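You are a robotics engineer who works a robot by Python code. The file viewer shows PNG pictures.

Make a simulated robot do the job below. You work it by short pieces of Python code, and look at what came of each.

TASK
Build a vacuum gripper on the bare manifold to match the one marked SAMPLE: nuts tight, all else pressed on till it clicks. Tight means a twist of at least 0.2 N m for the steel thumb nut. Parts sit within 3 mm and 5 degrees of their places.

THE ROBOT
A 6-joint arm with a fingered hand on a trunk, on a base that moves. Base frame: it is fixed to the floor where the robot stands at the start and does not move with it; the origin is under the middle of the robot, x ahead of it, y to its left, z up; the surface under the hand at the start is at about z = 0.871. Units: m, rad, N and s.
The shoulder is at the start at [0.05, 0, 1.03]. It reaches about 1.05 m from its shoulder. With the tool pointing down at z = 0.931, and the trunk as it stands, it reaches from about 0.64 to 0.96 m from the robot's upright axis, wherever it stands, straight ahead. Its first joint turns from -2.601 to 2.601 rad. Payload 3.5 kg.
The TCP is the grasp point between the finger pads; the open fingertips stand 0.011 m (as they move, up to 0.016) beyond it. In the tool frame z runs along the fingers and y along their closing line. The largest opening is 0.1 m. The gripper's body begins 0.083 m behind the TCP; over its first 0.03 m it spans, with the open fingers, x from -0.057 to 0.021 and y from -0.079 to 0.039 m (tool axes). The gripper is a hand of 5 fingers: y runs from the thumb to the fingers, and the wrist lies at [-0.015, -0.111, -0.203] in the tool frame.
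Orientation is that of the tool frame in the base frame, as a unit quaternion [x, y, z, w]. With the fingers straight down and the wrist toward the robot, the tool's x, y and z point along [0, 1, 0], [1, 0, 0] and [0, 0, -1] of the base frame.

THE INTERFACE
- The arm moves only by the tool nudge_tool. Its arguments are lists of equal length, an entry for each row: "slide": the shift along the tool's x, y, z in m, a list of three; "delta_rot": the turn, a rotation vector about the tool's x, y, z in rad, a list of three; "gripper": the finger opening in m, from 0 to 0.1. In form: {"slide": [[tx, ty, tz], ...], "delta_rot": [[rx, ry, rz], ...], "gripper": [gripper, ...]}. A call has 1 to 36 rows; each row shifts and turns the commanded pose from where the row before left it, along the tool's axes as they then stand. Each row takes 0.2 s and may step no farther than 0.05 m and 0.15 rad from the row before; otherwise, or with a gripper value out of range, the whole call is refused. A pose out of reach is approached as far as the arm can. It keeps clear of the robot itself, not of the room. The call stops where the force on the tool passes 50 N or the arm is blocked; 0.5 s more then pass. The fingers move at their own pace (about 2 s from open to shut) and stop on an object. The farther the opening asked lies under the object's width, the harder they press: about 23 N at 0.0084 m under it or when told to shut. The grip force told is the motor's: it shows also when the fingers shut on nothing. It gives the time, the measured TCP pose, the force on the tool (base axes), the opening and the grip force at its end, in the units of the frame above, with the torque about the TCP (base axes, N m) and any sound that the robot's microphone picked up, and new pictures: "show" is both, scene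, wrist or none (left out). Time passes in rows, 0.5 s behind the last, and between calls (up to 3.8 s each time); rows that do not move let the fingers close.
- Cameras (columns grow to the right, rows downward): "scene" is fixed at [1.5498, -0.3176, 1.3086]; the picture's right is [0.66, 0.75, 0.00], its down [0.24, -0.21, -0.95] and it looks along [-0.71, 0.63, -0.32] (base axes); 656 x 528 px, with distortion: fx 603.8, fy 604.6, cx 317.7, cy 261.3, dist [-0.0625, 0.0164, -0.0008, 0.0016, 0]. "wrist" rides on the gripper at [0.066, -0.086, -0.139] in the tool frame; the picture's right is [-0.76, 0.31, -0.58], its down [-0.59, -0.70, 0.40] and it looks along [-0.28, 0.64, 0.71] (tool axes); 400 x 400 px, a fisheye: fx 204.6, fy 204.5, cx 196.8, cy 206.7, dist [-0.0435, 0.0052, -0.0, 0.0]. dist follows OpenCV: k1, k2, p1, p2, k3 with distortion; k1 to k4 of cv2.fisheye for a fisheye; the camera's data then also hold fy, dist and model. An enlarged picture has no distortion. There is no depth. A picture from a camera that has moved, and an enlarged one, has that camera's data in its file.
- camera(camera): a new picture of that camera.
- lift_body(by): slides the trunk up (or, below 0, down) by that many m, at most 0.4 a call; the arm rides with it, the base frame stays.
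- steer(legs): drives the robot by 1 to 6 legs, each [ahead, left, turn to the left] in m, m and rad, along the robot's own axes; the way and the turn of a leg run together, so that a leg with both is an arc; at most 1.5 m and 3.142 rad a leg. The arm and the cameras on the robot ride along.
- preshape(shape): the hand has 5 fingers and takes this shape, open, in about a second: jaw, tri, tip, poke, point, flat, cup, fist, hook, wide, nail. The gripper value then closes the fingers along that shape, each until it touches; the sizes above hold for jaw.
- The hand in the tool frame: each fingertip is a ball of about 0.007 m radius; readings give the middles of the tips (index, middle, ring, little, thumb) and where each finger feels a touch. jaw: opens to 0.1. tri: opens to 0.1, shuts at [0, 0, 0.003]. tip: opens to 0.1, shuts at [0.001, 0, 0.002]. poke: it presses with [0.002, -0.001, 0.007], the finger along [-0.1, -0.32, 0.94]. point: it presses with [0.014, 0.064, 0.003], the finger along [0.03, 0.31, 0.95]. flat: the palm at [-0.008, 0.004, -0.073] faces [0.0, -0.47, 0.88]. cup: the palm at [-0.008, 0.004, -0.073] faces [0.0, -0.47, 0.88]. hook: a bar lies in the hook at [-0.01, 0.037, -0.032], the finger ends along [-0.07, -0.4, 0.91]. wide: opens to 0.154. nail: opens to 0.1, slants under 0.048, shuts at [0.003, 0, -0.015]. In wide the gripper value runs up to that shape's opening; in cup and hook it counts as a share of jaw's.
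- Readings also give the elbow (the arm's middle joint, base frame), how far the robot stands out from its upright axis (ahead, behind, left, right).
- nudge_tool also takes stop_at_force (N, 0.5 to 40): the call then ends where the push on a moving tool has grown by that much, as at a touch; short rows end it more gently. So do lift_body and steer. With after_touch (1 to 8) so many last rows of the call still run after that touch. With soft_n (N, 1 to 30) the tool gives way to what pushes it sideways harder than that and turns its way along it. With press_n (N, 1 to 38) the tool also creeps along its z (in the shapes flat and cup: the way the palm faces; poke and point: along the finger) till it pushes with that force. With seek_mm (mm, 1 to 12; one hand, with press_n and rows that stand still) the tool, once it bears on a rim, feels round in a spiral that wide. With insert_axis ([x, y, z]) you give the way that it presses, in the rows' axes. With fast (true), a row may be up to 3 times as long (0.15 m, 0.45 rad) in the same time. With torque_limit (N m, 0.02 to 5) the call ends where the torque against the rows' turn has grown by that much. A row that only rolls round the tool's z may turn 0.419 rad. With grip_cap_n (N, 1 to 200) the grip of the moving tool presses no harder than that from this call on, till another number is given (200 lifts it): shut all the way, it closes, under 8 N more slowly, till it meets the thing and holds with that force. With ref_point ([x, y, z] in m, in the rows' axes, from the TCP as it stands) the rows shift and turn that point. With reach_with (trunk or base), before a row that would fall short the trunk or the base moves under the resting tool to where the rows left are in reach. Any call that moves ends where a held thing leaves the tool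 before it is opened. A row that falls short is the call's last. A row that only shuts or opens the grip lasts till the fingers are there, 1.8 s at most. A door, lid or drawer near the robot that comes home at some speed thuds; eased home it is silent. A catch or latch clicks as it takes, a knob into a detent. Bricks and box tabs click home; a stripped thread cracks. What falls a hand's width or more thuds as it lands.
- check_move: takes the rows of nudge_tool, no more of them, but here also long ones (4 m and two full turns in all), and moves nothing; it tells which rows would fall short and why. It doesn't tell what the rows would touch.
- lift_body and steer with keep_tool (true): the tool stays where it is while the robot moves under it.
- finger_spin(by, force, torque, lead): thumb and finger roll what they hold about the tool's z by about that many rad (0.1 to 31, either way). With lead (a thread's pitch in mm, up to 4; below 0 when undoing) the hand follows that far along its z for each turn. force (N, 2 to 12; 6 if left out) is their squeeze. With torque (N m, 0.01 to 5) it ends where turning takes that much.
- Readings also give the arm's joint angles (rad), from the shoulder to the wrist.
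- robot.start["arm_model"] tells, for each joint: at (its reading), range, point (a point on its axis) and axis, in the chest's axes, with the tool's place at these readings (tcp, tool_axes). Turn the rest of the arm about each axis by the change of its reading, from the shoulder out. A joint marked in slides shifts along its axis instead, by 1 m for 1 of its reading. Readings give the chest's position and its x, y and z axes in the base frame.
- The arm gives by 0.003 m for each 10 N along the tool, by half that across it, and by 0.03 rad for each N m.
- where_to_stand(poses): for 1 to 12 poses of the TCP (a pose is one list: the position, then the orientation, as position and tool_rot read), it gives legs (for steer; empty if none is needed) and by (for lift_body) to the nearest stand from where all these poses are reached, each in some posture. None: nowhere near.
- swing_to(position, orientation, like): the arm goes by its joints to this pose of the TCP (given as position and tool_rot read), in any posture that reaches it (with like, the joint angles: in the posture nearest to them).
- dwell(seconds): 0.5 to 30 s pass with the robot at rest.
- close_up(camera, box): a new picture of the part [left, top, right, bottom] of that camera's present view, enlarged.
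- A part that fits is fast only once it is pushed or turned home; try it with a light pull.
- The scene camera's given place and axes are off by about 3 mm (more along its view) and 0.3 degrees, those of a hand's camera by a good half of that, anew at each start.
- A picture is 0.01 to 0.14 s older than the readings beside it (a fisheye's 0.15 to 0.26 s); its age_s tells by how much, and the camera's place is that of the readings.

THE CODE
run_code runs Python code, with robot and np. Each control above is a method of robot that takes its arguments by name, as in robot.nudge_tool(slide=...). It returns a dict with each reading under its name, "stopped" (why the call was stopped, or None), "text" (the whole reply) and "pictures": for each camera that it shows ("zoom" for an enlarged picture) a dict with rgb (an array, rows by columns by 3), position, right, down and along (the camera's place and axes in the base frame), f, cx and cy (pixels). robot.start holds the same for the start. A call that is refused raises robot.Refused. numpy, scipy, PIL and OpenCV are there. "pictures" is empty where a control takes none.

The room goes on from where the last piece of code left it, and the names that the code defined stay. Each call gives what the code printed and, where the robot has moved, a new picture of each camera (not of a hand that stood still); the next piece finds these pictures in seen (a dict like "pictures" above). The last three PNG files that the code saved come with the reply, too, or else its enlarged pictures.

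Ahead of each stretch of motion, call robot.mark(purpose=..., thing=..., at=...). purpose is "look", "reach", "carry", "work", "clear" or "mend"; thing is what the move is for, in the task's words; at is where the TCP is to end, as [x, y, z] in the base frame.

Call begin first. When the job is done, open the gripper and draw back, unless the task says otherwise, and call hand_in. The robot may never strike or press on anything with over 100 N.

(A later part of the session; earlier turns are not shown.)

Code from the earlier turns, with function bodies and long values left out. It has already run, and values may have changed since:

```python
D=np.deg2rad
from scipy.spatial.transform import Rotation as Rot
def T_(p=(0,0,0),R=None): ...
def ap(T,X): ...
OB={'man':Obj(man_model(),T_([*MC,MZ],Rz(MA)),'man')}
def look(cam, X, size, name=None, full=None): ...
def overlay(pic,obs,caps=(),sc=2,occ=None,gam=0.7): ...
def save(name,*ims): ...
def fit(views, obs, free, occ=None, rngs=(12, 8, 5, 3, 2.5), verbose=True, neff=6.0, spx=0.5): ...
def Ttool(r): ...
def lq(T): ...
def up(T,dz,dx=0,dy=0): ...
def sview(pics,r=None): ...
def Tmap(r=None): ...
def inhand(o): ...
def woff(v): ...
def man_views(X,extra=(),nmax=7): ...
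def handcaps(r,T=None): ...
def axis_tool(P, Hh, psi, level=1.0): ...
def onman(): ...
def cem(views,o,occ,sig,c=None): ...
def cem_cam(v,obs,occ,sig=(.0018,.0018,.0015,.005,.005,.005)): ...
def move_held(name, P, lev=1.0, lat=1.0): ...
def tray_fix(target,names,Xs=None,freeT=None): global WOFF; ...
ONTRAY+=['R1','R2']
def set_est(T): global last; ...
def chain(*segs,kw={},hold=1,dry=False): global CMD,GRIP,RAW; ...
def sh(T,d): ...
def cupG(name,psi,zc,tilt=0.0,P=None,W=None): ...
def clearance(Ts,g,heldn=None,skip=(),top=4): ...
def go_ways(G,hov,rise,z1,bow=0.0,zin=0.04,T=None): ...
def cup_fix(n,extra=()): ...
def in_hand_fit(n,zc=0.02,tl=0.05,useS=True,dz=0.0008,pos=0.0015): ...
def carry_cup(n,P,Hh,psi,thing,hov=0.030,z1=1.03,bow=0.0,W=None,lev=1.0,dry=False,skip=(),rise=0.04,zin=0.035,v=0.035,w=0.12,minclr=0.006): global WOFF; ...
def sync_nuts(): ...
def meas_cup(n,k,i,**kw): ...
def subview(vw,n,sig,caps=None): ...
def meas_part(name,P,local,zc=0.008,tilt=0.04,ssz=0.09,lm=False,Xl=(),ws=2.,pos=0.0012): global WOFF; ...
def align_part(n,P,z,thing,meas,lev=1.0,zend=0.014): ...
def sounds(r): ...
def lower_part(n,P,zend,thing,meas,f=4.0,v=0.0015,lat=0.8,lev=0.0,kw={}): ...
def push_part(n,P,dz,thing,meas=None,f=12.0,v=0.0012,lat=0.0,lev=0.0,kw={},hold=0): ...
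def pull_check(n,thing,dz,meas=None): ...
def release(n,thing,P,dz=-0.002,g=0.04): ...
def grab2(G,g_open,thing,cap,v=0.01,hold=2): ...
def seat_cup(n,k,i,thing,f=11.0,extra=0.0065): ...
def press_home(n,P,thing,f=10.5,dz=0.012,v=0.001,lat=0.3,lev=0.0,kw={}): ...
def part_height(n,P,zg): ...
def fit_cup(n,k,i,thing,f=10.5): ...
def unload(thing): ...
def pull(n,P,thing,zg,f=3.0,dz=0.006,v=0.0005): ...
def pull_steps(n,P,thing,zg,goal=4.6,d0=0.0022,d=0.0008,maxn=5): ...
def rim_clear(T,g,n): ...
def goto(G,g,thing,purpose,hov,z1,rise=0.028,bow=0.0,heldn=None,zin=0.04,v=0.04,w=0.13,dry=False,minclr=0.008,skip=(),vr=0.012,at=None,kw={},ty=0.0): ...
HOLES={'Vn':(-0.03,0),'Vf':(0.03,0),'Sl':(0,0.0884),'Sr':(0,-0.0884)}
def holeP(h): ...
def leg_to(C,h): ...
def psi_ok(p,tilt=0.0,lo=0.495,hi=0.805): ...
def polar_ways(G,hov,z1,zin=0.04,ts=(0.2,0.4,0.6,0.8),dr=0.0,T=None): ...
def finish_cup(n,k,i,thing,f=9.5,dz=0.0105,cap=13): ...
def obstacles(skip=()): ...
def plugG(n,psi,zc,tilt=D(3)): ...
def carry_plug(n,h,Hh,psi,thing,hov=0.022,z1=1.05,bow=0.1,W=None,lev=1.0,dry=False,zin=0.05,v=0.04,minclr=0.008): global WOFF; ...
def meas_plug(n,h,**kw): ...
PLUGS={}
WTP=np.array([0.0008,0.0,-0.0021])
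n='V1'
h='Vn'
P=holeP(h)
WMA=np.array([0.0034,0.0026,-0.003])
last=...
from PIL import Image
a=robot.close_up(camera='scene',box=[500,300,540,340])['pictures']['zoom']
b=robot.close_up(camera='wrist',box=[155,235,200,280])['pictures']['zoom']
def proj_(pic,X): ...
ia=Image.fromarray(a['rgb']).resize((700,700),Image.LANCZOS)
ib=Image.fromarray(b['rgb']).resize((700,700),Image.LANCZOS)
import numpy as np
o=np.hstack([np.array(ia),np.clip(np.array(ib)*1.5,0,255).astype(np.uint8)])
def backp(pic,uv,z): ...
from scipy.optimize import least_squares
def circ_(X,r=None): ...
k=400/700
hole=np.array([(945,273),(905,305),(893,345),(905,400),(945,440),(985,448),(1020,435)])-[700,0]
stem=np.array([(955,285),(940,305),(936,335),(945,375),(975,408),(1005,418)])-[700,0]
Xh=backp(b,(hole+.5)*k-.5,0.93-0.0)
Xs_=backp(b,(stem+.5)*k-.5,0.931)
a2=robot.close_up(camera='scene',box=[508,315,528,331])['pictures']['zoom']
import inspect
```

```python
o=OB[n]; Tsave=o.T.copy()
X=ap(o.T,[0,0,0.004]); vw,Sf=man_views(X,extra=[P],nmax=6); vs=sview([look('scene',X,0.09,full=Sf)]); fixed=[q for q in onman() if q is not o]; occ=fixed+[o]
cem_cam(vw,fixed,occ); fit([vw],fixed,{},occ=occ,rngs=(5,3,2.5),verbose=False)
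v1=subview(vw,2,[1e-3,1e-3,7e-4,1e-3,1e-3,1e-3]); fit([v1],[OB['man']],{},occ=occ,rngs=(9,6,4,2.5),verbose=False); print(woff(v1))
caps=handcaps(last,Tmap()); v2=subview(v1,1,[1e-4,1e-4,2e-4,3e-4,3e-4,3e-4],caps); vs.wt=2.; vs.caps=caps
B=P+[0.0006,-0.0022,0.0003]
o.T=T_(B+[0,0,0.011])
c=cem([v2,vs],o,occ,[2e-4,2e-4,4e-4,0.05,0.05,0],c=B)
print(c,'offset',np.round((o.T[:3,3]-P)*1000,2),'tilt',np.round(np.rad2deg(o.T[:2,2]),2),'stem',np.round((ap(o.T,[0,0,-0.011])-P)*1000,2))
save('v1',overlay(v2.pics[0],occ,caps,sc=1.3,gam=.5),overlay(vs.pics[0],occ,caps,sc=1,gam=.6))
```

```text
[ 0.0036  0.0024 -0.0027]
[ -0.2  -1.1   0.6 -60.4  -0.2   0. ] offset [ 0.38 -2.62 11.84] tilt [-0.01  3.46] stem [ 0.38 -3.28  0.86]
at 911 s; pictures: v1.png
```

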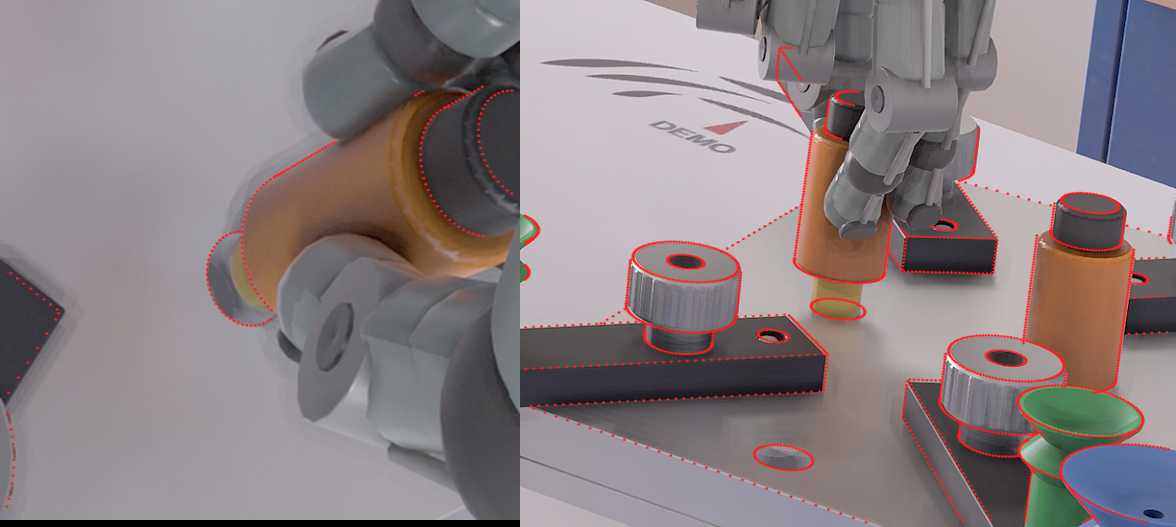

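```python
o.T=T_(P+[0.0005,-0.0021,0.0114],R=Rot.from_rotvec([-D(3.0),0,0]).as_matrix()); print(np.rad2deg(o.T[:2,2]),(ap(o.T,[0,0,-0.011])-P)*1000)
WOFF=woff(v1)
Hh=inhand(o); T1=move_held(n,P+[0,0,0.0122],0.85,1.0); T2=move_held(n,P+[0,0,0.0025],0.85,1.0)
print(np.round(T2[:3,2],3), clearance([T2],0.012,skip=(n,)))
robot.mark(purpose='carry',thing='valve',at=[float(x) for x in T2[:3,3]])
r=chain(([T1],None,dict(minrows=3,v=0.002)),([T2],None,dict(v=0.0013,ease=False)),hold=0,kw=dict(stop_at_force=5.0))
o.T=Tmap()@Hh; print(np.round((o.T[:3,3]-P)*1000,2))
def two(box_s,box_w,gain=1.5):
    a=robot.close_up(camera='scene',box=box_s)['pictures']['zoom']; b=robot.close_up(camera='wrist',box=box_w)['pictures']['zoom']
    ia=Image.fromarray(a['rgb']).resize((871,700),Image.LANCZOS); ib=Image.fromarray(b['rgb']).resize((700,700),Image.LANCZOS)
    Image.fromarray(np.hstack([np.array(ia),np.clip(np.array(ib)*gain,0,255).astype(np.uint8)])).save('z.png'); return a,b
a,b=two([495,300,545,340],[155,235,200,280])
```

```text
[0.     2.9986] [ 0.5    -2.6757  0.4151]
[ 0.031 -0.043 -0.999] [('V2', np.float64(14.4), 0), ('plate', np.float64(15.2), 0), ('NR', np.float64(16.5), 0), ('NL', np.float64(21.9), 0)]
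t 913.6 p [1.1305, 0.4587, 0.9707] psi -40.02 z [ 0.0344 -0.0501 -0.9981] F [-0.8, 0.2, 1.9] M [0.04, 0.01, -0.03] op 0.0163 gf 12.9 stopped stopped in row 8: the force on the tool changed by as much as was asked; the commanded pose now lies on the row's line, as far along as the tool got
   rows 11 err mm [ 0.  -0.2  8.4] mrad [-7.  -3.4 -0.8] {'touch': [[0.005, 0.0063, 0.0014], [-0.007, 0.0084, 0.0027], None, None, [-0.0021, -0.0119, 0.0026]], 'stops so far': 1}
[ 0.03 -0.25 10.9 ]
at 914 s; pictures: scene, wrist, z.png
```

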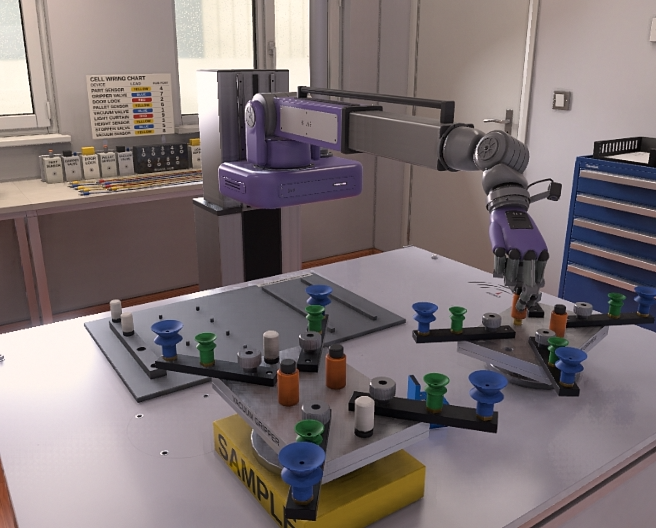

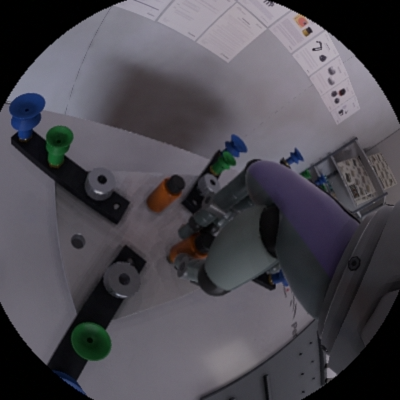

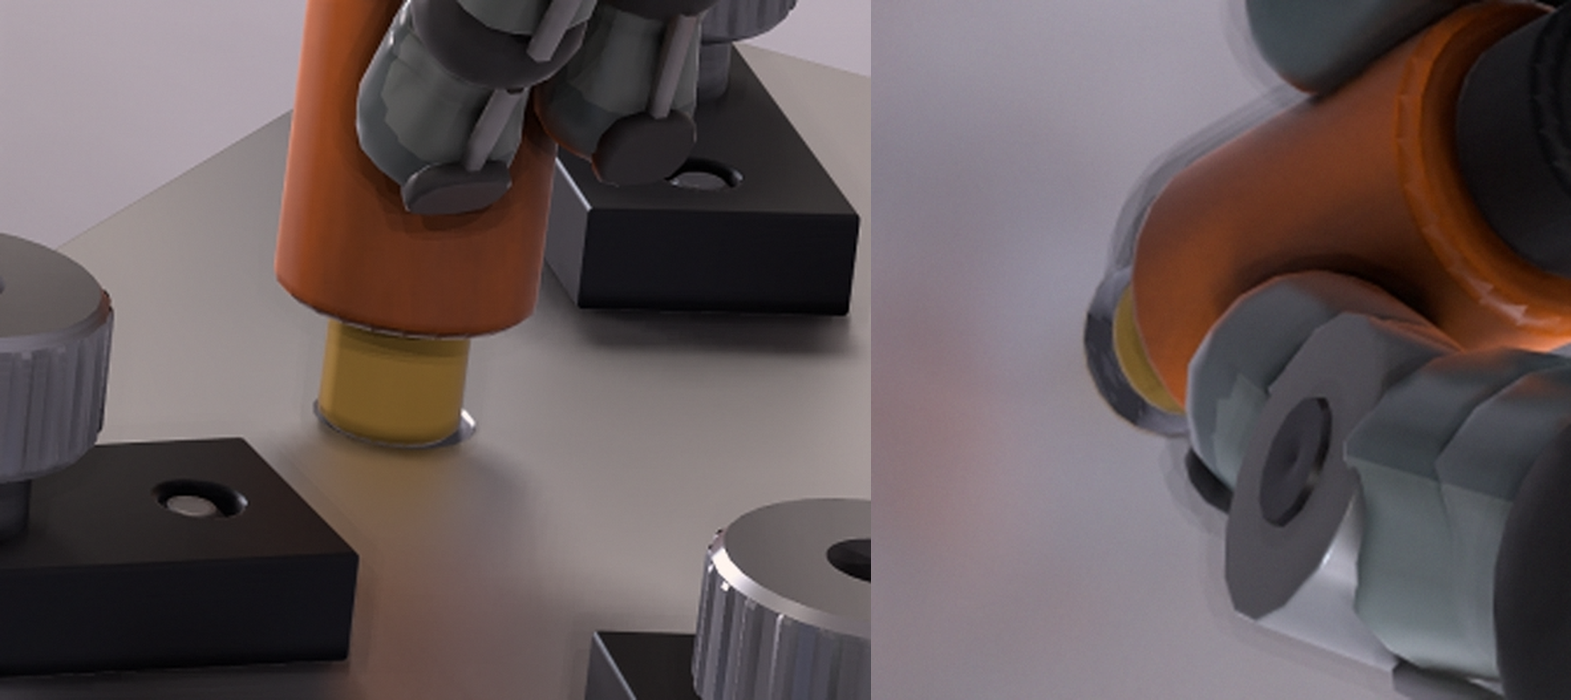

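```python
print(last['fingertips'])
k=400/700
def gapfit(b,hole,stem,x0=871,zs=0.9305):
    hole=np.array(hole)-[x0,0]; stem=np.array(stem)-[x0,0]
    Xh=backp(b,(hole+.5)*k-.5,0.93); Xs_=backp(b,(stem+.5)*k-.5,zs)
    ch=circ_(Xh,6.9); cs=circ_(Xs_,5.8); print(circ_(Xh),ch,circ_(Xs_),cs); return cs[0]-ch[0]
b3=robot.close_up(camera='wrist',box=[163,248,189,274])['pictures']['zoom']
im=np.clip(np.array(Image.fromarray(b3['rgb']).resize((1000,1000),Image.LANCZOS))*1.6,0,255).astype(np.uint8)
Image.fromarray(im).save('z.png')
print(gapfit(b,[(1120,268),(1096,295),(1084,335),(1090,375),(1115,412),(1150,432),(1185,434)],[(1130,287),(1118,305),(1113,335),(1122,370),(1147,400),(1180,414)]))
```

```text
[[0.0087, 0.0088, 0.002], [-0.0082, 0.0124, 0.0032], [-0.0223, -0.0196, -0.0547], [-0.0321, -0.0172, -0.0622], [-0.0003, -0.0169, 0.0034]]
(array([1128.0812,  453.6049]), np.float64(6.7997146977584375), np.float64(0.06256200889234491)) (array([1128.1044,  453.4768]), 6.9, np.float64(0.07862346704183493)) (array([1128.2672,  452.4217]), np.float64(5.6220696442487545), np.float64(0.04446979692222738)) (array([1128.3032,  452.1956]), 5.8, np.float64(0.07093647759406521))
[ 0.1989 -1.2812]
at 914 s; pictures: z.png
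```

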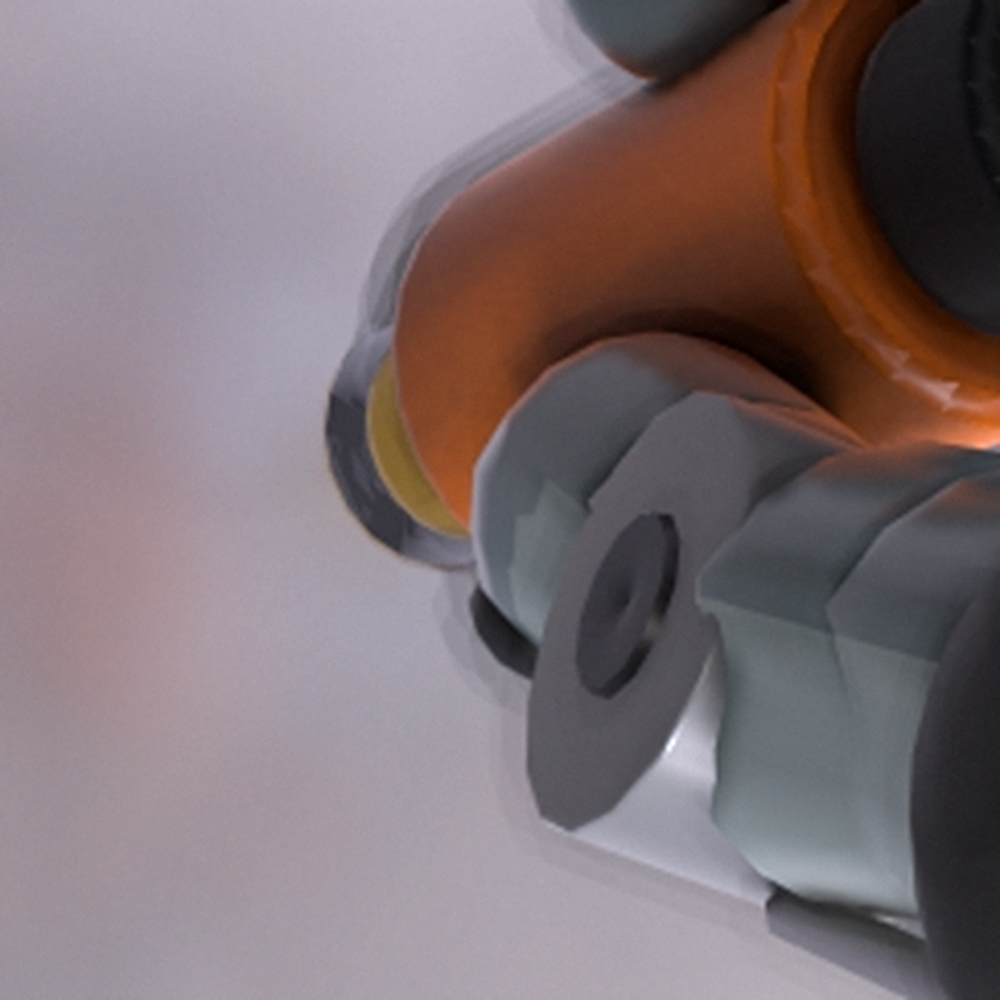

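```python
o.T=T_(P+[0.0002,-0.0012,0.0111],R=Rot.from_rotvec([-D(1.2),0,0]).as_matrix())
Hh=inhand(o); T1=move_held(n,P+[0,0.0002,0.0116],0.6,1.0); T2=move_held(n,P+[0,0.0002,0.0025],0.6,1.0)
print(np.round((T1[:3,3]-Ttool(last)[:3,3])*1000,2))
robot.mark(purpose='carry',thing='valve',at=[float(x) for x in T2[:3,3]])
r=chain(([T1],None,dict(minrows=3,v=0.002)),([T2],None,dict(v=0.0012,ease=False)),hold=0,kw=dict(stop_at_force=5.5))
o.T=Tmap()@Hh; print(np.round((o.T[:3,3]-P)*1000,2),r['fingertips'])
a,b=two([495,300,545,340],[155,235,200,280])
```

```text
[-0.2   1.06  0.53]
t 916.2 p [1.1293, 0.4603, 0.9619] psi -40.05 z [ 0.0349 -0.0323 -0.9989] F [-0.1, -0.5, 0.4] M [-0.01, -0.01, 0.0] op 0.0153 gf 13.5 stopped None
   rows 11 err mm [-1.   0.5 -0.2] mrad [ 0.4 -2.9 -0.3] {'touch': [[0.0052, 0.0063, 0.0022], [-0.007, 0.009, 0.0033], None, None, [-0.0005, -0.0119, 0.0025]], 'stops so far': 1}
[-0.23  0.34  2.44] [[0.0085, 0.0086, 0.0029], [-0.0082, 0.0124, 0.0032], [-0.0223, -0.0196, -0.0547], [-0.0321, -0.0172, -0.0622], [0.0004, -0.0172, 0.0023]]
at 916 s; pictures: scene, wrist, z.png
```

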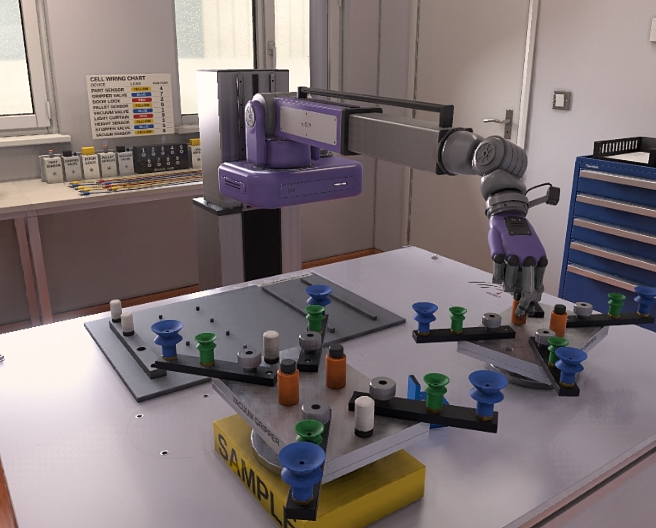

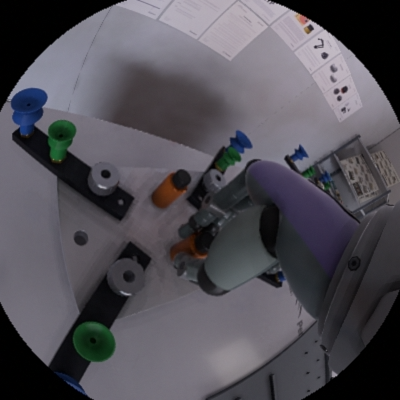

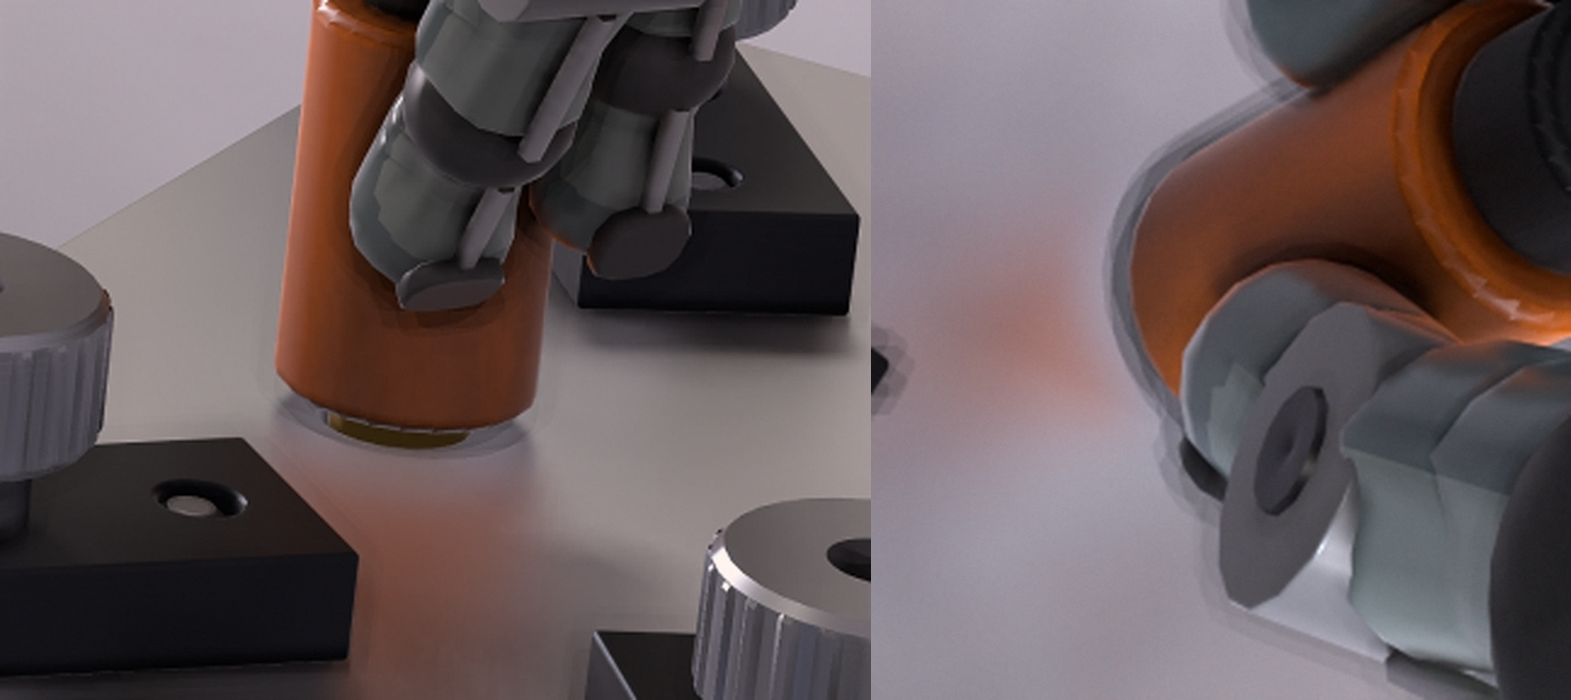

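```python
r=press_home(n,P,'valve',f=13,dz=0.012,lat=0.0,kw=dict(grip_cap_n=19))
z_=part_height(n,P,0.0005)
```

```text
t 919.4 p [1.1306, 0.4588, 0.9591] psi -40.04 z [ 0.0331 -0.0331 -0.9989] F [-1.3, -1.7, 4.5] M [0.0, 0.07, -0.04] op 0.0141 gf 19.2 stopped stopped in row 13: the force on the tool changed by as much as was asked; the commanded pose now lies on the row's line, as far along as the tool got
   rows 13 err mm [ 0.6 -1.1  9. ] mrad [-0.5 -0.4 -0.3] {'touch': [[0.0045, 0.0061, 0.0016], [-0.0066, 0.0103, 0.0031], None, None, [-0.0015, -0.0113, 0.0019]], 'heard': 'snap', 'stops so far': 1}
[0.0077, 0.0089, 0.0015] [-0.0077, 0.0136, 0.0027] [0.0, -0.0162, 0.0021] HEARD snap
offset [0.01 0.25 0.58] tilt [ 0.6 -1. ] [[169, 153]]
at 919 s; pictures: scene, wrist, v1.png
```

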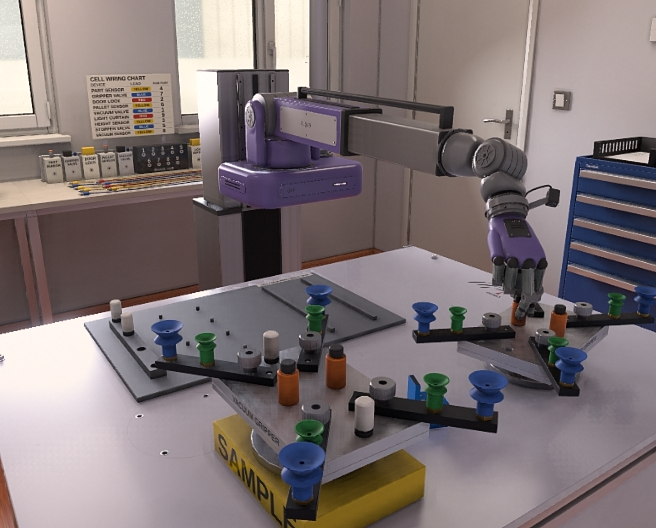

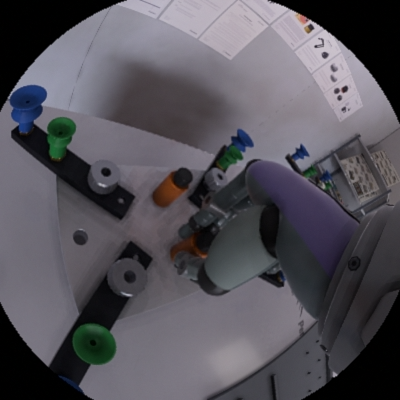

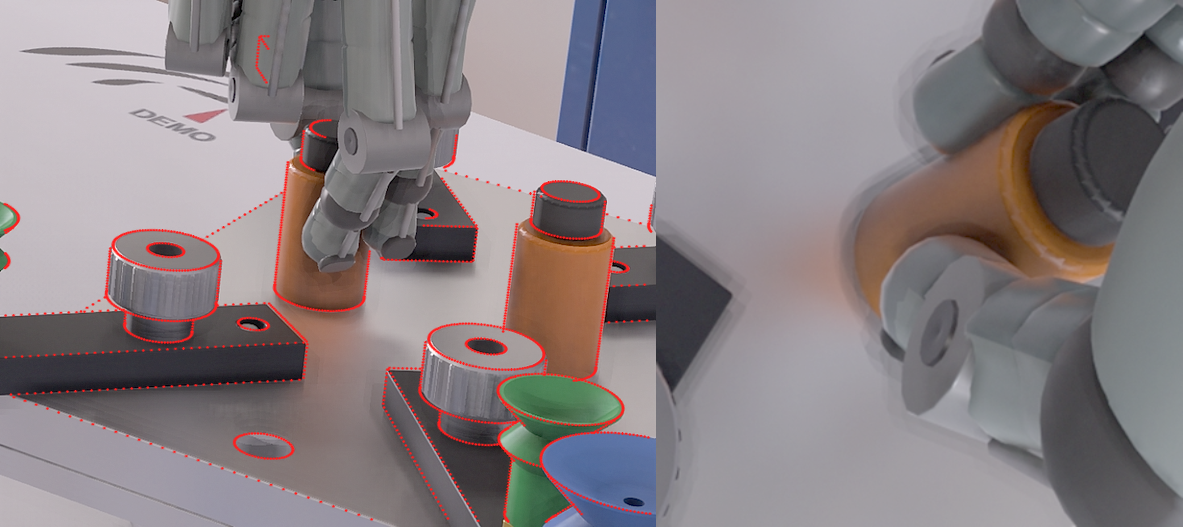

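```python
OB[n].T=T_(P+[0,0,0.0005])
ok=pull_steps(n,P,'valve',0.0004,goal=2.3,d0=0.0010+0.0002*max(0,last['ft_force'][2]),d=0.0005,maxn=6)
OB[n].T=T_(P+[0,0,0.0005])
Tq=up(Ttool(last),-0.002)
for g_ in (0.03,0.036): print(g_,clearance([Tq],g_,skip=(n,)))
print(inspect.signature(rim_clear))
```

```text
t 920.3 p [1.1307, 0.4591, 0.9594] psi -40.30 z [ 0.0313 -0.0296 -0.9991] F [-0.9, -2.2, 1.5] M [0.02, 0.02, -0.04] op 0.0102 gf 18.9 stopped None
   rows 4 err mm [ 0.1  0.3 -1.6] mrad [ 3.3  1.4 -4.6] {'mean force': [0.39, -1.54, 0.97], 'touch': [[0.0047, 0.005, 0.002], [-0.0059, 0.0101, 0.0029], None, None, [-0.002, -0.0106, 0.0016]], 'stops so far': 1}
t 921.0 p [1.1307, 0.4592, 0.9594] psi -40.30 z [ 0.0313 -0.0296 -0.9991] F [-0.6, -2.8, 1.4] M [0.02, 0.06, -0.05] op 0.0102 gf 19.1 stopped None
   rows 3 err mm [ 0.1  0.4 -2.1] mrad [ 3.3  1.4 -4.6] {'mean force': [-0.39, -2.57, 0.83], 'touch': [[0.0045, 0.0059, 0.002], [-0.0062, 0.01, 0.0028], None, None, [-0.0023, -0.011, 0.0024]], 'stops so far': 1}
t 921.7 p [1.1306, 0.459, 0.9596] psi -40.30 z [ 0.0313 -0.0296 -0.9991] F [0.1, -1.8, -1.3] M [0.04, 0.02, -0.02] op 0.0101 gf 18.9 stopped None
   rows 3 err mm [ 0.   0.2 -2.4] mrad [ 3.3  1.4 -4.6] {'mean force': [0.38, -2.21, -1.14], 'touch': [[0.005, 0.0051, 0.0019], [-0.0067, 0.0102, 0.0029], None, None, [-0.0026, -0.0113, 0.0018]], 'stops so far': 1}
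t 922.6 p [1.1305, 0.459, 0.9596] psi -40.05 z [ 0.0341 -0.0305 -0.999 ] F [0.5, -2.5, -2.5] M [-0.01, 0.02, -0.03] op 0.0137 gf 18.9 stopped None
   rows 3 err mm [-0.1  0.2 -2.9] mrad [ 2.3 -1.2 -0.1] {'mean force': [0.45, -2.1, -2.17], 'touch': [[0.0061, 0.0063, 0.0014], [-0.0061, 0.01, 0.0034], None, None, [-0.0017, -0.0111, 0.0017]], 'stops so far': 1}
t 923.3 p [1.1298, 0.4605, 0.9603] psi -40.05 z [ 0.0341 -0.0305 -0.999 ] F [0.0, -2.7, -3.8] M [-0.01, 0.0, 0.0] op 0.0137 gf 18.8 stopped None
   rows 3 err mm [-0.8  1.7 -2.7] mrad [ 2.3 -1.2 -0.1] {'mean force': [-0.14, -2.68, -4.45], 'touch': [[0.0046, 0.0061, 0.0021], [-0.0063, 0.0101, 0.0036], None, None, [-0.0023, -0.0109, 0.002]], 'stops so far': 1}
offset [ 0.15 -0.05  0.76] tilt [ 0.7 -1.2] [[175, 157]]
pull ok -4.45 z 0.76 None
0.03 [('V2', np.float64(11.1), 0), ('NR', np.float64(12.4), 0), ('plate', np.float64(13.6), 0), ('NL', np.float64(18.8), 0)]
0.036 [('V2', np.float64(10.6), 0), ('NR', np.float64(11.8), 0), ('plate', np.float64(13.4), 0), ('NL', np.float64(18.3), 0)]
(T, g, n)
at 923 s; pictures: scene, wrist, v1.png
```

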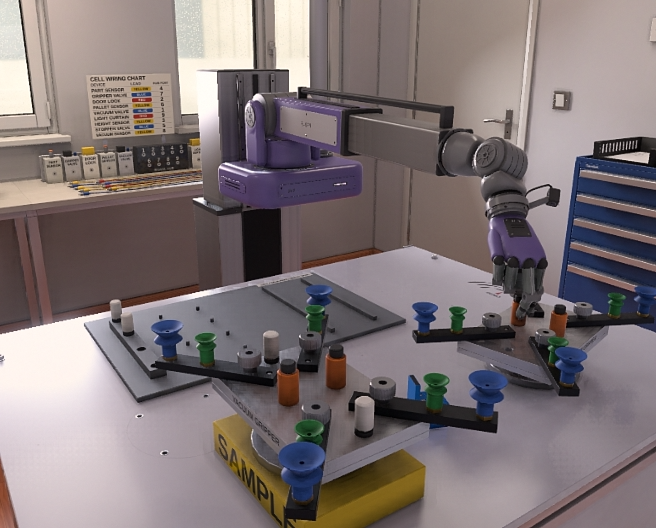

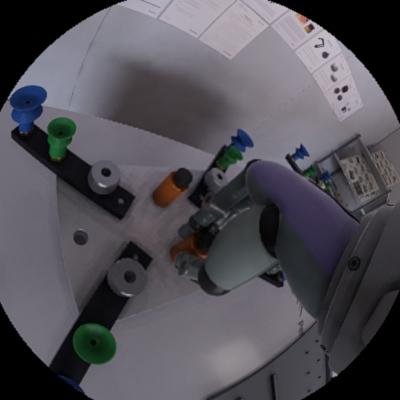

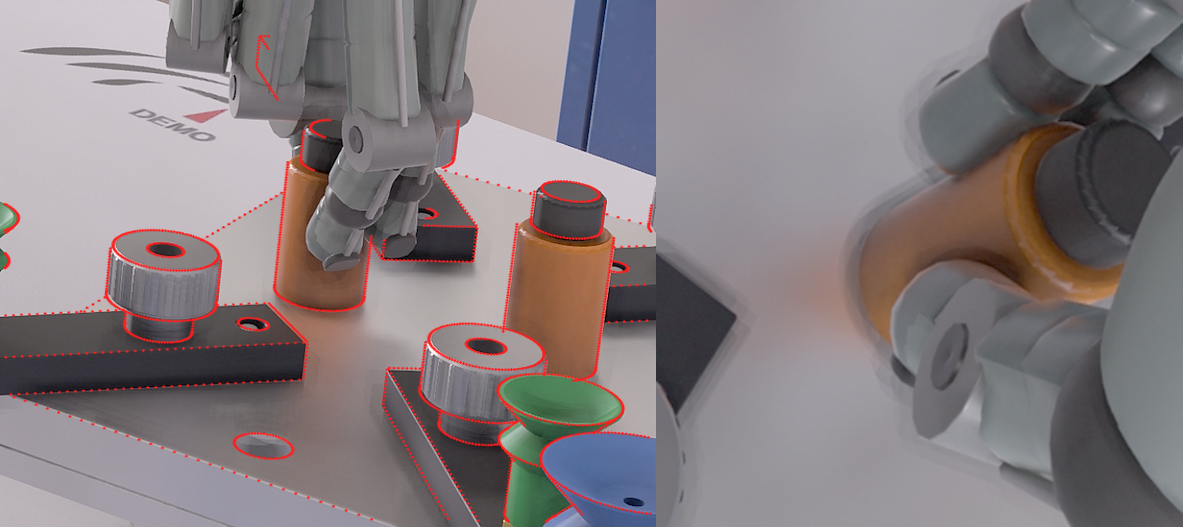

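```python
print(rim_clear(Tq,0.036,n))
r=release(n,'valve',P+[0,0,0.0005],dz=-0.002,g=0.036); PLUGS[n]=h
z_=part_height(n,P,0.0005); OB[n].T=T_(P+[0,0,0.0005])
print(ONTRAY, OB['S1'].T[:3,3], OB['S2'].T[:3,3])
```

```text
[11.7  9.5  5.3]
t 925.2 p [1.131, 0.4623, 0.9589] psi -40.04 z [ 0.0331 -0.0331 -0.9989] F [-0.7, 0.6, 1.1] M [0.0, 0.04, 0.02] op 0.0381 gf 0.1 stopped None
   rows 2 err mm [ 0.4  3.5 -2.1] mrad [-0.4 -0.3 -0.2] {'stops so far': 1}
offset [0.1  0.31 0.5 ] tilt [-0.  -0.6] [[168, 150]]
['S1', 'S2', 'R1', 'R2'] [0.6252 0.0475 0.8908] [0.6879 0.0386 0.8906]
at 925 s; pictures: scene, wrist, v1.png
```

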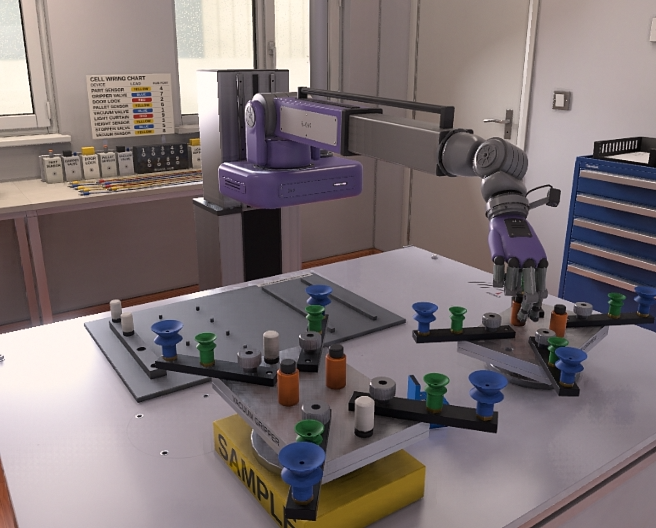

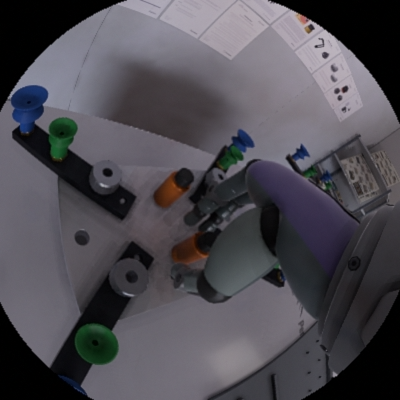

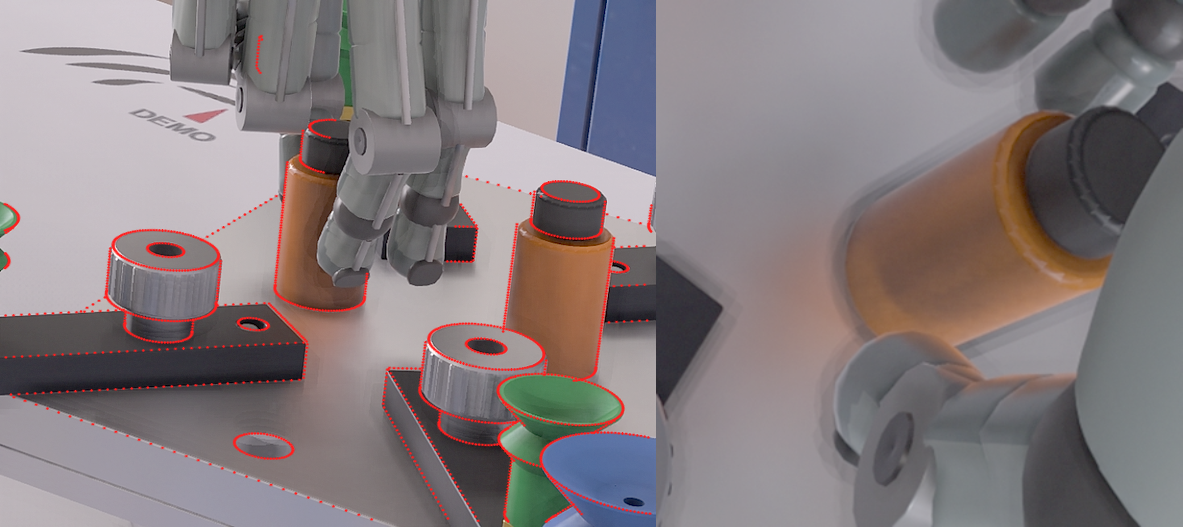

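```python
print({k_:np.round(holeP(k_),4) for k_ in HOLES})
n='S2'; h='Sr'; P=holeP(h)
WOFF=WTP.copy(); print(WTP)
G=plugG(n,D(-45),0.024); print(np.round(G,4))
Hn=np.linalg.inv(sh(G,WOFF))@OB[n].T; print(np.round(Hn[:3,3]*1000,1),np.rad2deg(Hn[:2,2]))
Ts=goto(G,0.04,'silencer','reach',0.035,1.04,rise=0.046,bow=0.10,v=0.045,ty=-0.0015,dry=True,skip=('V1',))
Ts=goto(G,0.04,'silencer','reach',0.035,1.04,rise=0.046,bow=0.10,v=0.045,ty=-0.0015,dry=True)
W0=WOFF.copy(); WOFF=WMA.copy()
for ps in (-50,-45,-40,-30,-20,-10):
    Tp=axis_tool(P+[0,0,0.0005],Hn,D(ps),1.0); print(ps,lq(Tp),lq(up(Tp,0.024)),[(k_,float(x)) for k_,x,j in clearance([Tp],0.036,skip=(n,))])
WOFF=W0
a=robot.close_up(camera='scene',box=[95,285,155,345])['pictures']['zoom']; Image.fromarray(a['rgb']).save('z.png')
```

```text
{'Vn': array([1.1305, 0.4597, 0.93  ]), 'Vf': array([1.1903, 0.4644, 0.93  ]), 'Sl': array([1.1534, 0.5502, 0.93  ]), 'Sr': array([1.1674, 0.3739, 0.93  ])}
[ 0.0008  0.     -0.0021]
[[ 0.7071  0.7061  0.037   0.6877]
 [ 0.7071 -0.7061 -0.037   0.0385]
 [ 0.      0.0523 -0.9986  0.9197]
 [ 0.      0.      0.      1.    ]]
[-0.3 -2.  27. ] [-0.0002  2.9988]
rows 24 L 0.549..0.735 q6max 1.05 every row is in reach [('S2', 19.7, 16), ('S1', 32.8, 16), ('V2', 41.0, 0), ('N3', 48.3, 0)]
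rows 24 L 0.549..0.735 q6max 1.05 every row is in reach [('S2', 19.7, 16), ('V1', 27.8, 0), ('S1', 32.8, 16), ('V2', 41.0, 0)]
-50 (np.float64(0.7970183156394374), np.float64(0.9883944764530695)) (np.float64(0.796681474401857), np.float64(1.015509936919319)) [('V1', -5.0), ('N3', 2.2), ('NR', 3.8), ('FR', 6.5)]
-45 (np.float64(0.7925236070344529), np.float64(0.947250690626892)) (np.float64(0.7921848546250368), np.float64(0.9752529919322814)) [('V1', -3.6), ('N3', 0.7), ('NR', 3.4), ('FR', 6.1)]
-40 (np.float64(0.789011359710148), np.float64(0.9117333941410227)) (np.float64(0.7886710987110199), np.float64(0.9405685041087126)) [('V1', -2.1), ('N3', -0.2), ('NR', 3.2), ('FR', 5.8)]
-30 (np.float64(0.7850831026346802), np.float64(0.8612871562551723)) (np.float64(0.784741138358941), np.float64(0.8914084589920882)) [('N3', -0.4), ('V1', 1.0), ('NR', 3.7), ('FR', 5.7)]
-20 (np.float64(0.7854143704229707), np.float64(0.8431936119963422)) (np.float64(0.7850725504418699), np.float64(0.8737544580900646)) [('N3', -0.4), ('NR', 3.6), ('V1', 4.1), ('FR', 5.6)]
-10 (np.float64(0.7899897997652697), np.float64(0.8597319605111557)) (np.float64(0.7896499603771039), np.float64(0.8897083013350271)) [('N3', -0.3), ('N2', 3.1), ('NR', 4.8), ('FR', 5.6)]
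at 925 s; pictures: scene, wrist, z.png
```

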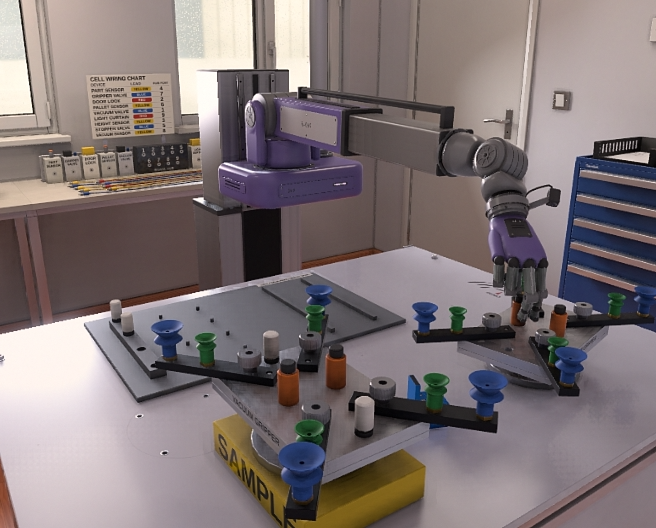

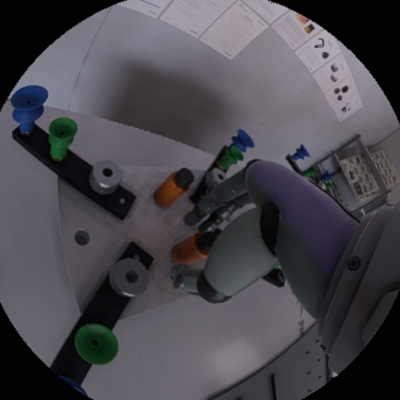

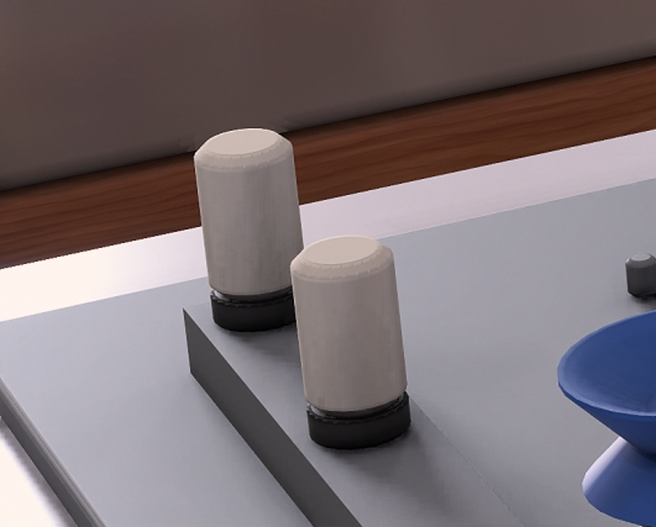

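```python
def clr_at(T,g,skip=(),heldn=None):
    last0=dict(last); set_est(T); c=clearance([T],g,heldn,skip=skip); globals()['last']=last0
    return [(k_,float(x)) for k_,x,j in c]
W0=WOFF.copy(); WOFF=WMA.copy()
for h_,pss in (('Sr',(-50,-45,-40,-30,-20,-10)),('Sl',(-70,-60,-45,-30,-15,0,15))):
  for ps in pss:
    Tp=axis_tool(holeP(h_)+[0,0,0.0005],Hn,D(ps),1.0); print(h_,ps,np.round(lq(Tp),3),clr_at(Tp,0.036,skip=('S1','S2')))
WOFF=W0
print(last['position'])
Image.fromarray(a['rgb'][::4,::4]).save('z.png')
```

```text
Sr -50 [0.797 0.988] [('N3', 2.2), ('NR', 3.8), ('plate', 12.4), ('N2', 21.2)]
Sr -45 [0.793 0.947] [('N3', 0.7), ('NR', 3.4), ('plate', 12.4), ('N2', 18.8)]
Sr -40 [0.789 0.912] [('N3', -0.2), ('NR', 3.2), ('plate', 12.4), ('N2', 16.5)]
Sr -30 [0.785 0.861] [('N3', -0.4), ('NR', 3.7), ('N2', 11.7), ('plate', 12.4)]
Sr -20 [0.785 0.843] [('N3', -0.4), ('NR', 3.6), ('N2', 7.1), ('FR', 10.1)]
Sr -10 [0.79 0.86] [('N3', -0.3), ('N2', 3.1), ('NR', 4.8), ('FR', 7.7)]
Sl -70 [0.789 1.32 ] [('N1', 3.9), ('FL', 6.0), ('NL', 12.4), ('plate', 12.5)]
Sl -60 [0.771 1.205] [('N1', 0.3), ('FL', 5.6), ('plate', 12.5), ('N4', 15.0)]
Sl -45 [0.749 1.045] [('N1', -2.8), ('FL', 5.8), ('plate', 12.5), ('N4', 15.8)]
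Sl -30 [0.735 0.917] [('N1', -1.4), ('FL', 5.8), ('plate', 12.5), ('N4', 18.5)]
Sl -15 [0.73  0.848] [('N1', -2.1), ('FL', 5.8), ('plate', 12.5), ('N4', 13.6)]
Sl 0 [0.735 0.855] [('N1', -1.8), ('N4', 5.6), ('FL', 6.0), ('NL', 9.0)]
Sl 15 [0.749 0.935] [('N4', 0.2), ('N1', 2.0), ('NL', 5.8), ('FL', 7.9)]
[1.1306, 0.4588, 0.9609999999999997]
at 925 s; pictures: z.png
```

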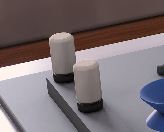

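```python
for o_ in obstacles(('S1','S2')):
    if o_[0] in('N1','N2','N3','N4','V1','V2'): print(o_[0],np.round(o_[1:],4))
W0=WOFF.copy(); WOFF=WMA.copy()
for h_,pss in (('Sr',range(-90,31,10)),('Sl',range(-90,71,10))):
  for ps in pss:
    out=[]
    for zc,tl in ((0.027,3),(0.027,-3),(0.029,0),(0.027,8)):
        Tp=cupG(None,D(ps),zc+0.0005,D(tl),P=holeP(h_))@T_([0,0.001,0])
        out.append((clr_at(Tp,0.028,skip=('S1','S2'))[0],clr_at(Tp,0.018,skip=('S1','S2'))[0][1],tuple(np.round(lq(Tp),2).tolist())))
    print(h_,ps,out)
WOFF=W0
Image.fromarray(a['rgb'][::4,::4]).save('z.png')
```

```text
N1 [1.1953 0.5312 0.013  0.961 ]
N2 [1.2058 0.3992 0.013  0.961 ]
N4 [1.1151 0.5249 0.013  0.961 ]
N3 [1.1256 0.3929 0.013  0.961 ]
V2 [1.1903 0.4644 0.011  0.9765]
V1 [1.1305 0.4597 0.011  0.9765]
Sr -90 [(('FR', 13.3), 15.9, (0.86, 1.42)), (('FR', 14.7), 15.9, (0.86, 1.44)), (('FR', 15.3), 17.8, (0.86, 1.43)), (('FR', 12.6), 14.2, (0.86, 1.42))]
Sr -80 [(('NR', 13.3), 15.9, (0.84, 1.31)), (('NR', 14.6), 15.9, (0.85, 1.34)), (('NR', 15.2), 17.8, (0.85, 1.32)), (('NR', 12.6), 14.2, (0.84, 1.29))]
Sr -70 [(('NR', 11.0), 13.9, (0.82, 1.19)), (('NR', 12.5), 15.4, (0.84, 1.24)), (('NR', 13.2), 16.1, (0.83, 1.22)), (('NR', 10.2), 12.4, (0.81, 1.16))]
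Sr -60 [(('N3', 9.1), 10.2, (0.81, 1.09)), (('N3', 11.0), 12.7, (0.82, 1.15)), (('N3', 11.0), 12.9, (0.82, 1.12)), (('N3', 7.0), 8.3, (0.8, 1.03))]
Sr -50 [(('N3', 5.6), 7.3, (0.8, 0.99)), (('N3', 8.1), 10.2, (0.81, 1.08)), (('N3', 8.2), 10.3, (0.81, 1.04)), (('N3', 2.9), 4.9, (0.78, 0.92))]
Sr -40 [(('N3', 3.5), 5.3, (0.79, 0.92)), (('N3', 5.0), 8.5, (0.81, 1.02)), (('N3', 5.3), 8.7, (0.8, 0.97)), (('N3', 0.5), 2.6, (0.77, 0.83))]
Sr -30 [(('N3', 2.9), 4.3, (0.79, 0.87)), (('N3', 3.2), 7.6, (0.81, 0.98)), (('N3', 3.5), 7.8, (0.8, 0.93)), (('N3', -0.0), 1.6, (0.77, 0.77))]
Sr -20 [(('N3', 2.9), 4.2, (0.79, 0.85)), (('N3', 3.0), 7.6, (0.81, 0.97)), (('N3', 3.2), 7.8, (0.8, 0.91)), (('N3', -0.0), 1.5, (0.77, 0.74))]
Sr -10 [(('N3', 3.3), 5.0, (0.79, 0.86)), (('N2', 3.6), 5.1, (0.81, 0.98)), (('N2', 4.6), 7.1, (0.8, 0.92)), (('N3', 0.2), 2.3, (0.77, 0.77))]
Sr 0 [(('N2', 2.6), 5.1, (0.8, 0.91)), (('N2', 0.5), 3.0, (0.82, 1.02)), (('N2', 2.6), 5.3, (0.81, 0.97)), (('N3', 2.2), 4.2, (0.78, 0.83))]
Sr 10 [(('N2', 1.0), 4.5, (0.81, 0.99)), (('N2', -1.0), 2.1, (0.83, 1.07)), (('N2', 1.2), 4.7, (0.82, 1.03)), (('N2', 0.7), 5.2, (0.8, 0.92))]
Sr 20 [(('N2', 1.2), 4.9, (0.83, 1.08)), (('N2', -1.0), 2.5, (0.84, 1.15)), (('N2', 1.5), 5.1, (0.83, 1.11)), (('N2', 0.9), 5.9, (0.81, 1.02))]
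Sr 30 [(('N2', 3.3), 6.5, (0.84, 1.18)), (('N2', 0.4), 4.3, (0.86, 1.23)), (('N2', 3.4), 6.6, (0.85, 1.21)), (('N2', 3.1), 7.9, (0.83, 1.14))]
Sl -90 [(('N4', 9.3), 10.3, (0.83, 1.56)), (('NL', 8.6), 9.8, (0.83, 1.55)), (('N4', 9.3), 10.3, (0.83, 1.55)), (('N4', 9.3), 10.3, (0.83, 1.56))]
Sl -80 [(('N1', 8.4), 9.5, (0.81, 1.44)), (('FL', 8.4), 8.9, (0.81, 1.45)), (('N1', 8.4), 9.6, (0.81, 1.45)), (('N1', 8.4), 9.6, (0.81, 1.43))]
Sl -70 [(('N1', 5.2), 7.3, (0.79, 1.32)), (('N1', 4.4), 5.7, (0.8, 1.35)), (('N1', 5.2), 7.6, (0.79, 1.34)), (('N1', 5.3), 7.6, (0.78, 1.3))]
Sl -60 [(('N1', 2.9), 5.4, (0.77, 1.21)), (('N1', 1.0), 3.3, (0.78, 1.25)), (('N1', 2.9), 5.6, (0.78, 1.23)), (('N1', 3.0), 6.2, (0.76, 1.17))]
Sl -50 [(('N1', 1.2), 4.5, (0.76, 1.1)), (('N1', -0.8), 2.2, (0.77, 1.16)), (('N1', 1.4), 4.7, (0.76, 1.13)), (('N1', 0.9), 5.2, (0.74, 1.05))]
Sl -40 [(('N1', 1.0), 4.7, (0.74, 1.0)), (('N1', -1.1), 2.3, (0.76, 1.09)), (('N1', 1.3), 4.9, (0.75, 1.05)), (('N1', 0.7), 5.6, (0.73, 0.93))]
Sl -30 [(('N1', 2.8), 6.1, (0.74, 0.92)), (('N1', -0.1), 3.8, (0.75, 1.02)), (('N1', 3.0), 6.2, (0.74, 0.97)), (('N1', 2.5), 7.3, (0.72, 0.84))]
Sl -20 [(('N1', 3.0), 6.2, (0.73, 0.87)), (('N1', 0.0), 3.9, (0.75, 0.98)), (('N1', 3.1), 6.3, (0.74, 0.93)), (('N1', 2.7), 7.5, (0.71, 0.77))]
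Sl -10 [(('N1', 1.2), 4.9, (0.73, 0.85)), (('N1', -1.0), 2.5, (0.75, 0.97)), (('N1', 1.5), 5.1, (0.74, 0.91)), (('N1', 0.9), 5.8, (0.71, 0.74))]
Sl 0 [(('N1', 1.4), 4.7, (0.73, 0.86)), (('N1', -0.7), 2.4, (0.76, 0.98)), (('N1', 1.6), 4.9, (0.75, 0.92)), (('N1', 1.1), 5.4, (0.72, 0.76))]
Sl 10 [(('N1', 3.1), 5.5, (0.74, 0.91)), (('N1', 1.1), 3.5, (0.76, 1.01)), (('N1', 3.1), 5.8, (0.75, 0.96)), (('N4', 2.2), 4.3, (0.73, 0.82))]
Sl 20 [(('N4', 3.3), 5.0, (0.76, 0.98)), (('N1', 4.4), 5.8, (0.77, 1.07)), (('N4', 4.8), 7.7, (0.76, 1.03)), (('N4', 0.3), 2.3, (0.74, 0.91))]
Sl 30 [(('N4', 2.9), 4.3, (0.77, 1.07)), (('N4', 3.0), 7.6, (0.79, 1.14)), (('N4', 3.3), 7.8, (0.78, 1.11)), (('N4', -0.0), 1.5, (0.76, 1.02))]
Sl 40 [(('N4', 2.9), 4.3, (0.79, 1.17)), (('N4', 3.1), 7.6, (0.8, 1.23)), (('N4', 3.4), 7.8, (0.79, 1.2)), (('N4', -0.0), 1.5, (0.78, 1.13))]
Sl 50 [(('N4', 3.5), 5.2, (0.81, 1.28)), (('N4', 4.9), 8.4, (0.82, 1.32)), (('N4', 5.2), 8.6, (0.81, 1.3)), (('N4', 0.5), 2.6, (0.8, 1.26))]
Sl 60 [(('N4', 5.5), 7.2, (0.83, 1.4)), (('N4', 8.0), 10.1, (0.83, 1.41)), (('N4', 8.0), 10.2, (0.83, 1.41)), (('N4', 2.9), 4.8, (0.82, 1.39))]
Sl 70 [(('N4', 9.0), 10.1, (0.85, 1.51)), (('N4', 10.7), 12.5, (0.85, 1.51)), (('N4', 10.7), 12.7, (0.85, 1.51)), (('N4', 7.0), 8.2, (0.85, 1.51))]
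at 925 s; pictures: z.png
```

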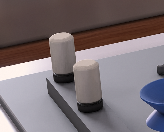

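```python
WOFF=WTP.copy()
G=plugG(n,D(-45),0.028,tilt=D(2))
r=goto(G,0.036,'silencer','reach',0.032,1.04,rise=0.046,bow=0.10,v=0.045,ty=-0.0015)
v_=tray_fix(n,['S2','S1'],Xs=[ap(OB[k_].T,[0,0,0.02]) for k_ in ('S2','S1')])
```

```text
rows 24 L 0.551..0.735 q6max 1.05 every row is in reach [('S2', 19.7, 16), ('V1', 26.9, 0), ('S1', 34.3, 16), ('V2', 41.6, 0)]
t 930.8 p [0.6862, 0.0409, 0.9536] psi -45.08 z [ 0.0252 -0.0242 -0.9994] F [0.5, 0.8, -0.1] M [0.0, -0.01, 0.01] op 0.0381 gf 0.1 stopped None
   rows 24 err mm [-1.6  2.5 -2.1] mrad [ 0.5 -0.5 -1.3] {'mean force': [-0.1, -0.23, -0.29], 'stops so far': 1}
cam [  2.1  -0.1  -0.7 -13.1   4.1  -4.6] {'S2': '171/207', 'S1': '190/243'} WOFF [-1.2  0.2 -1.6] target in hand [ 0.7  0.3 62.5]
at 931 s; pictures: scene, wrist, v1.png
```

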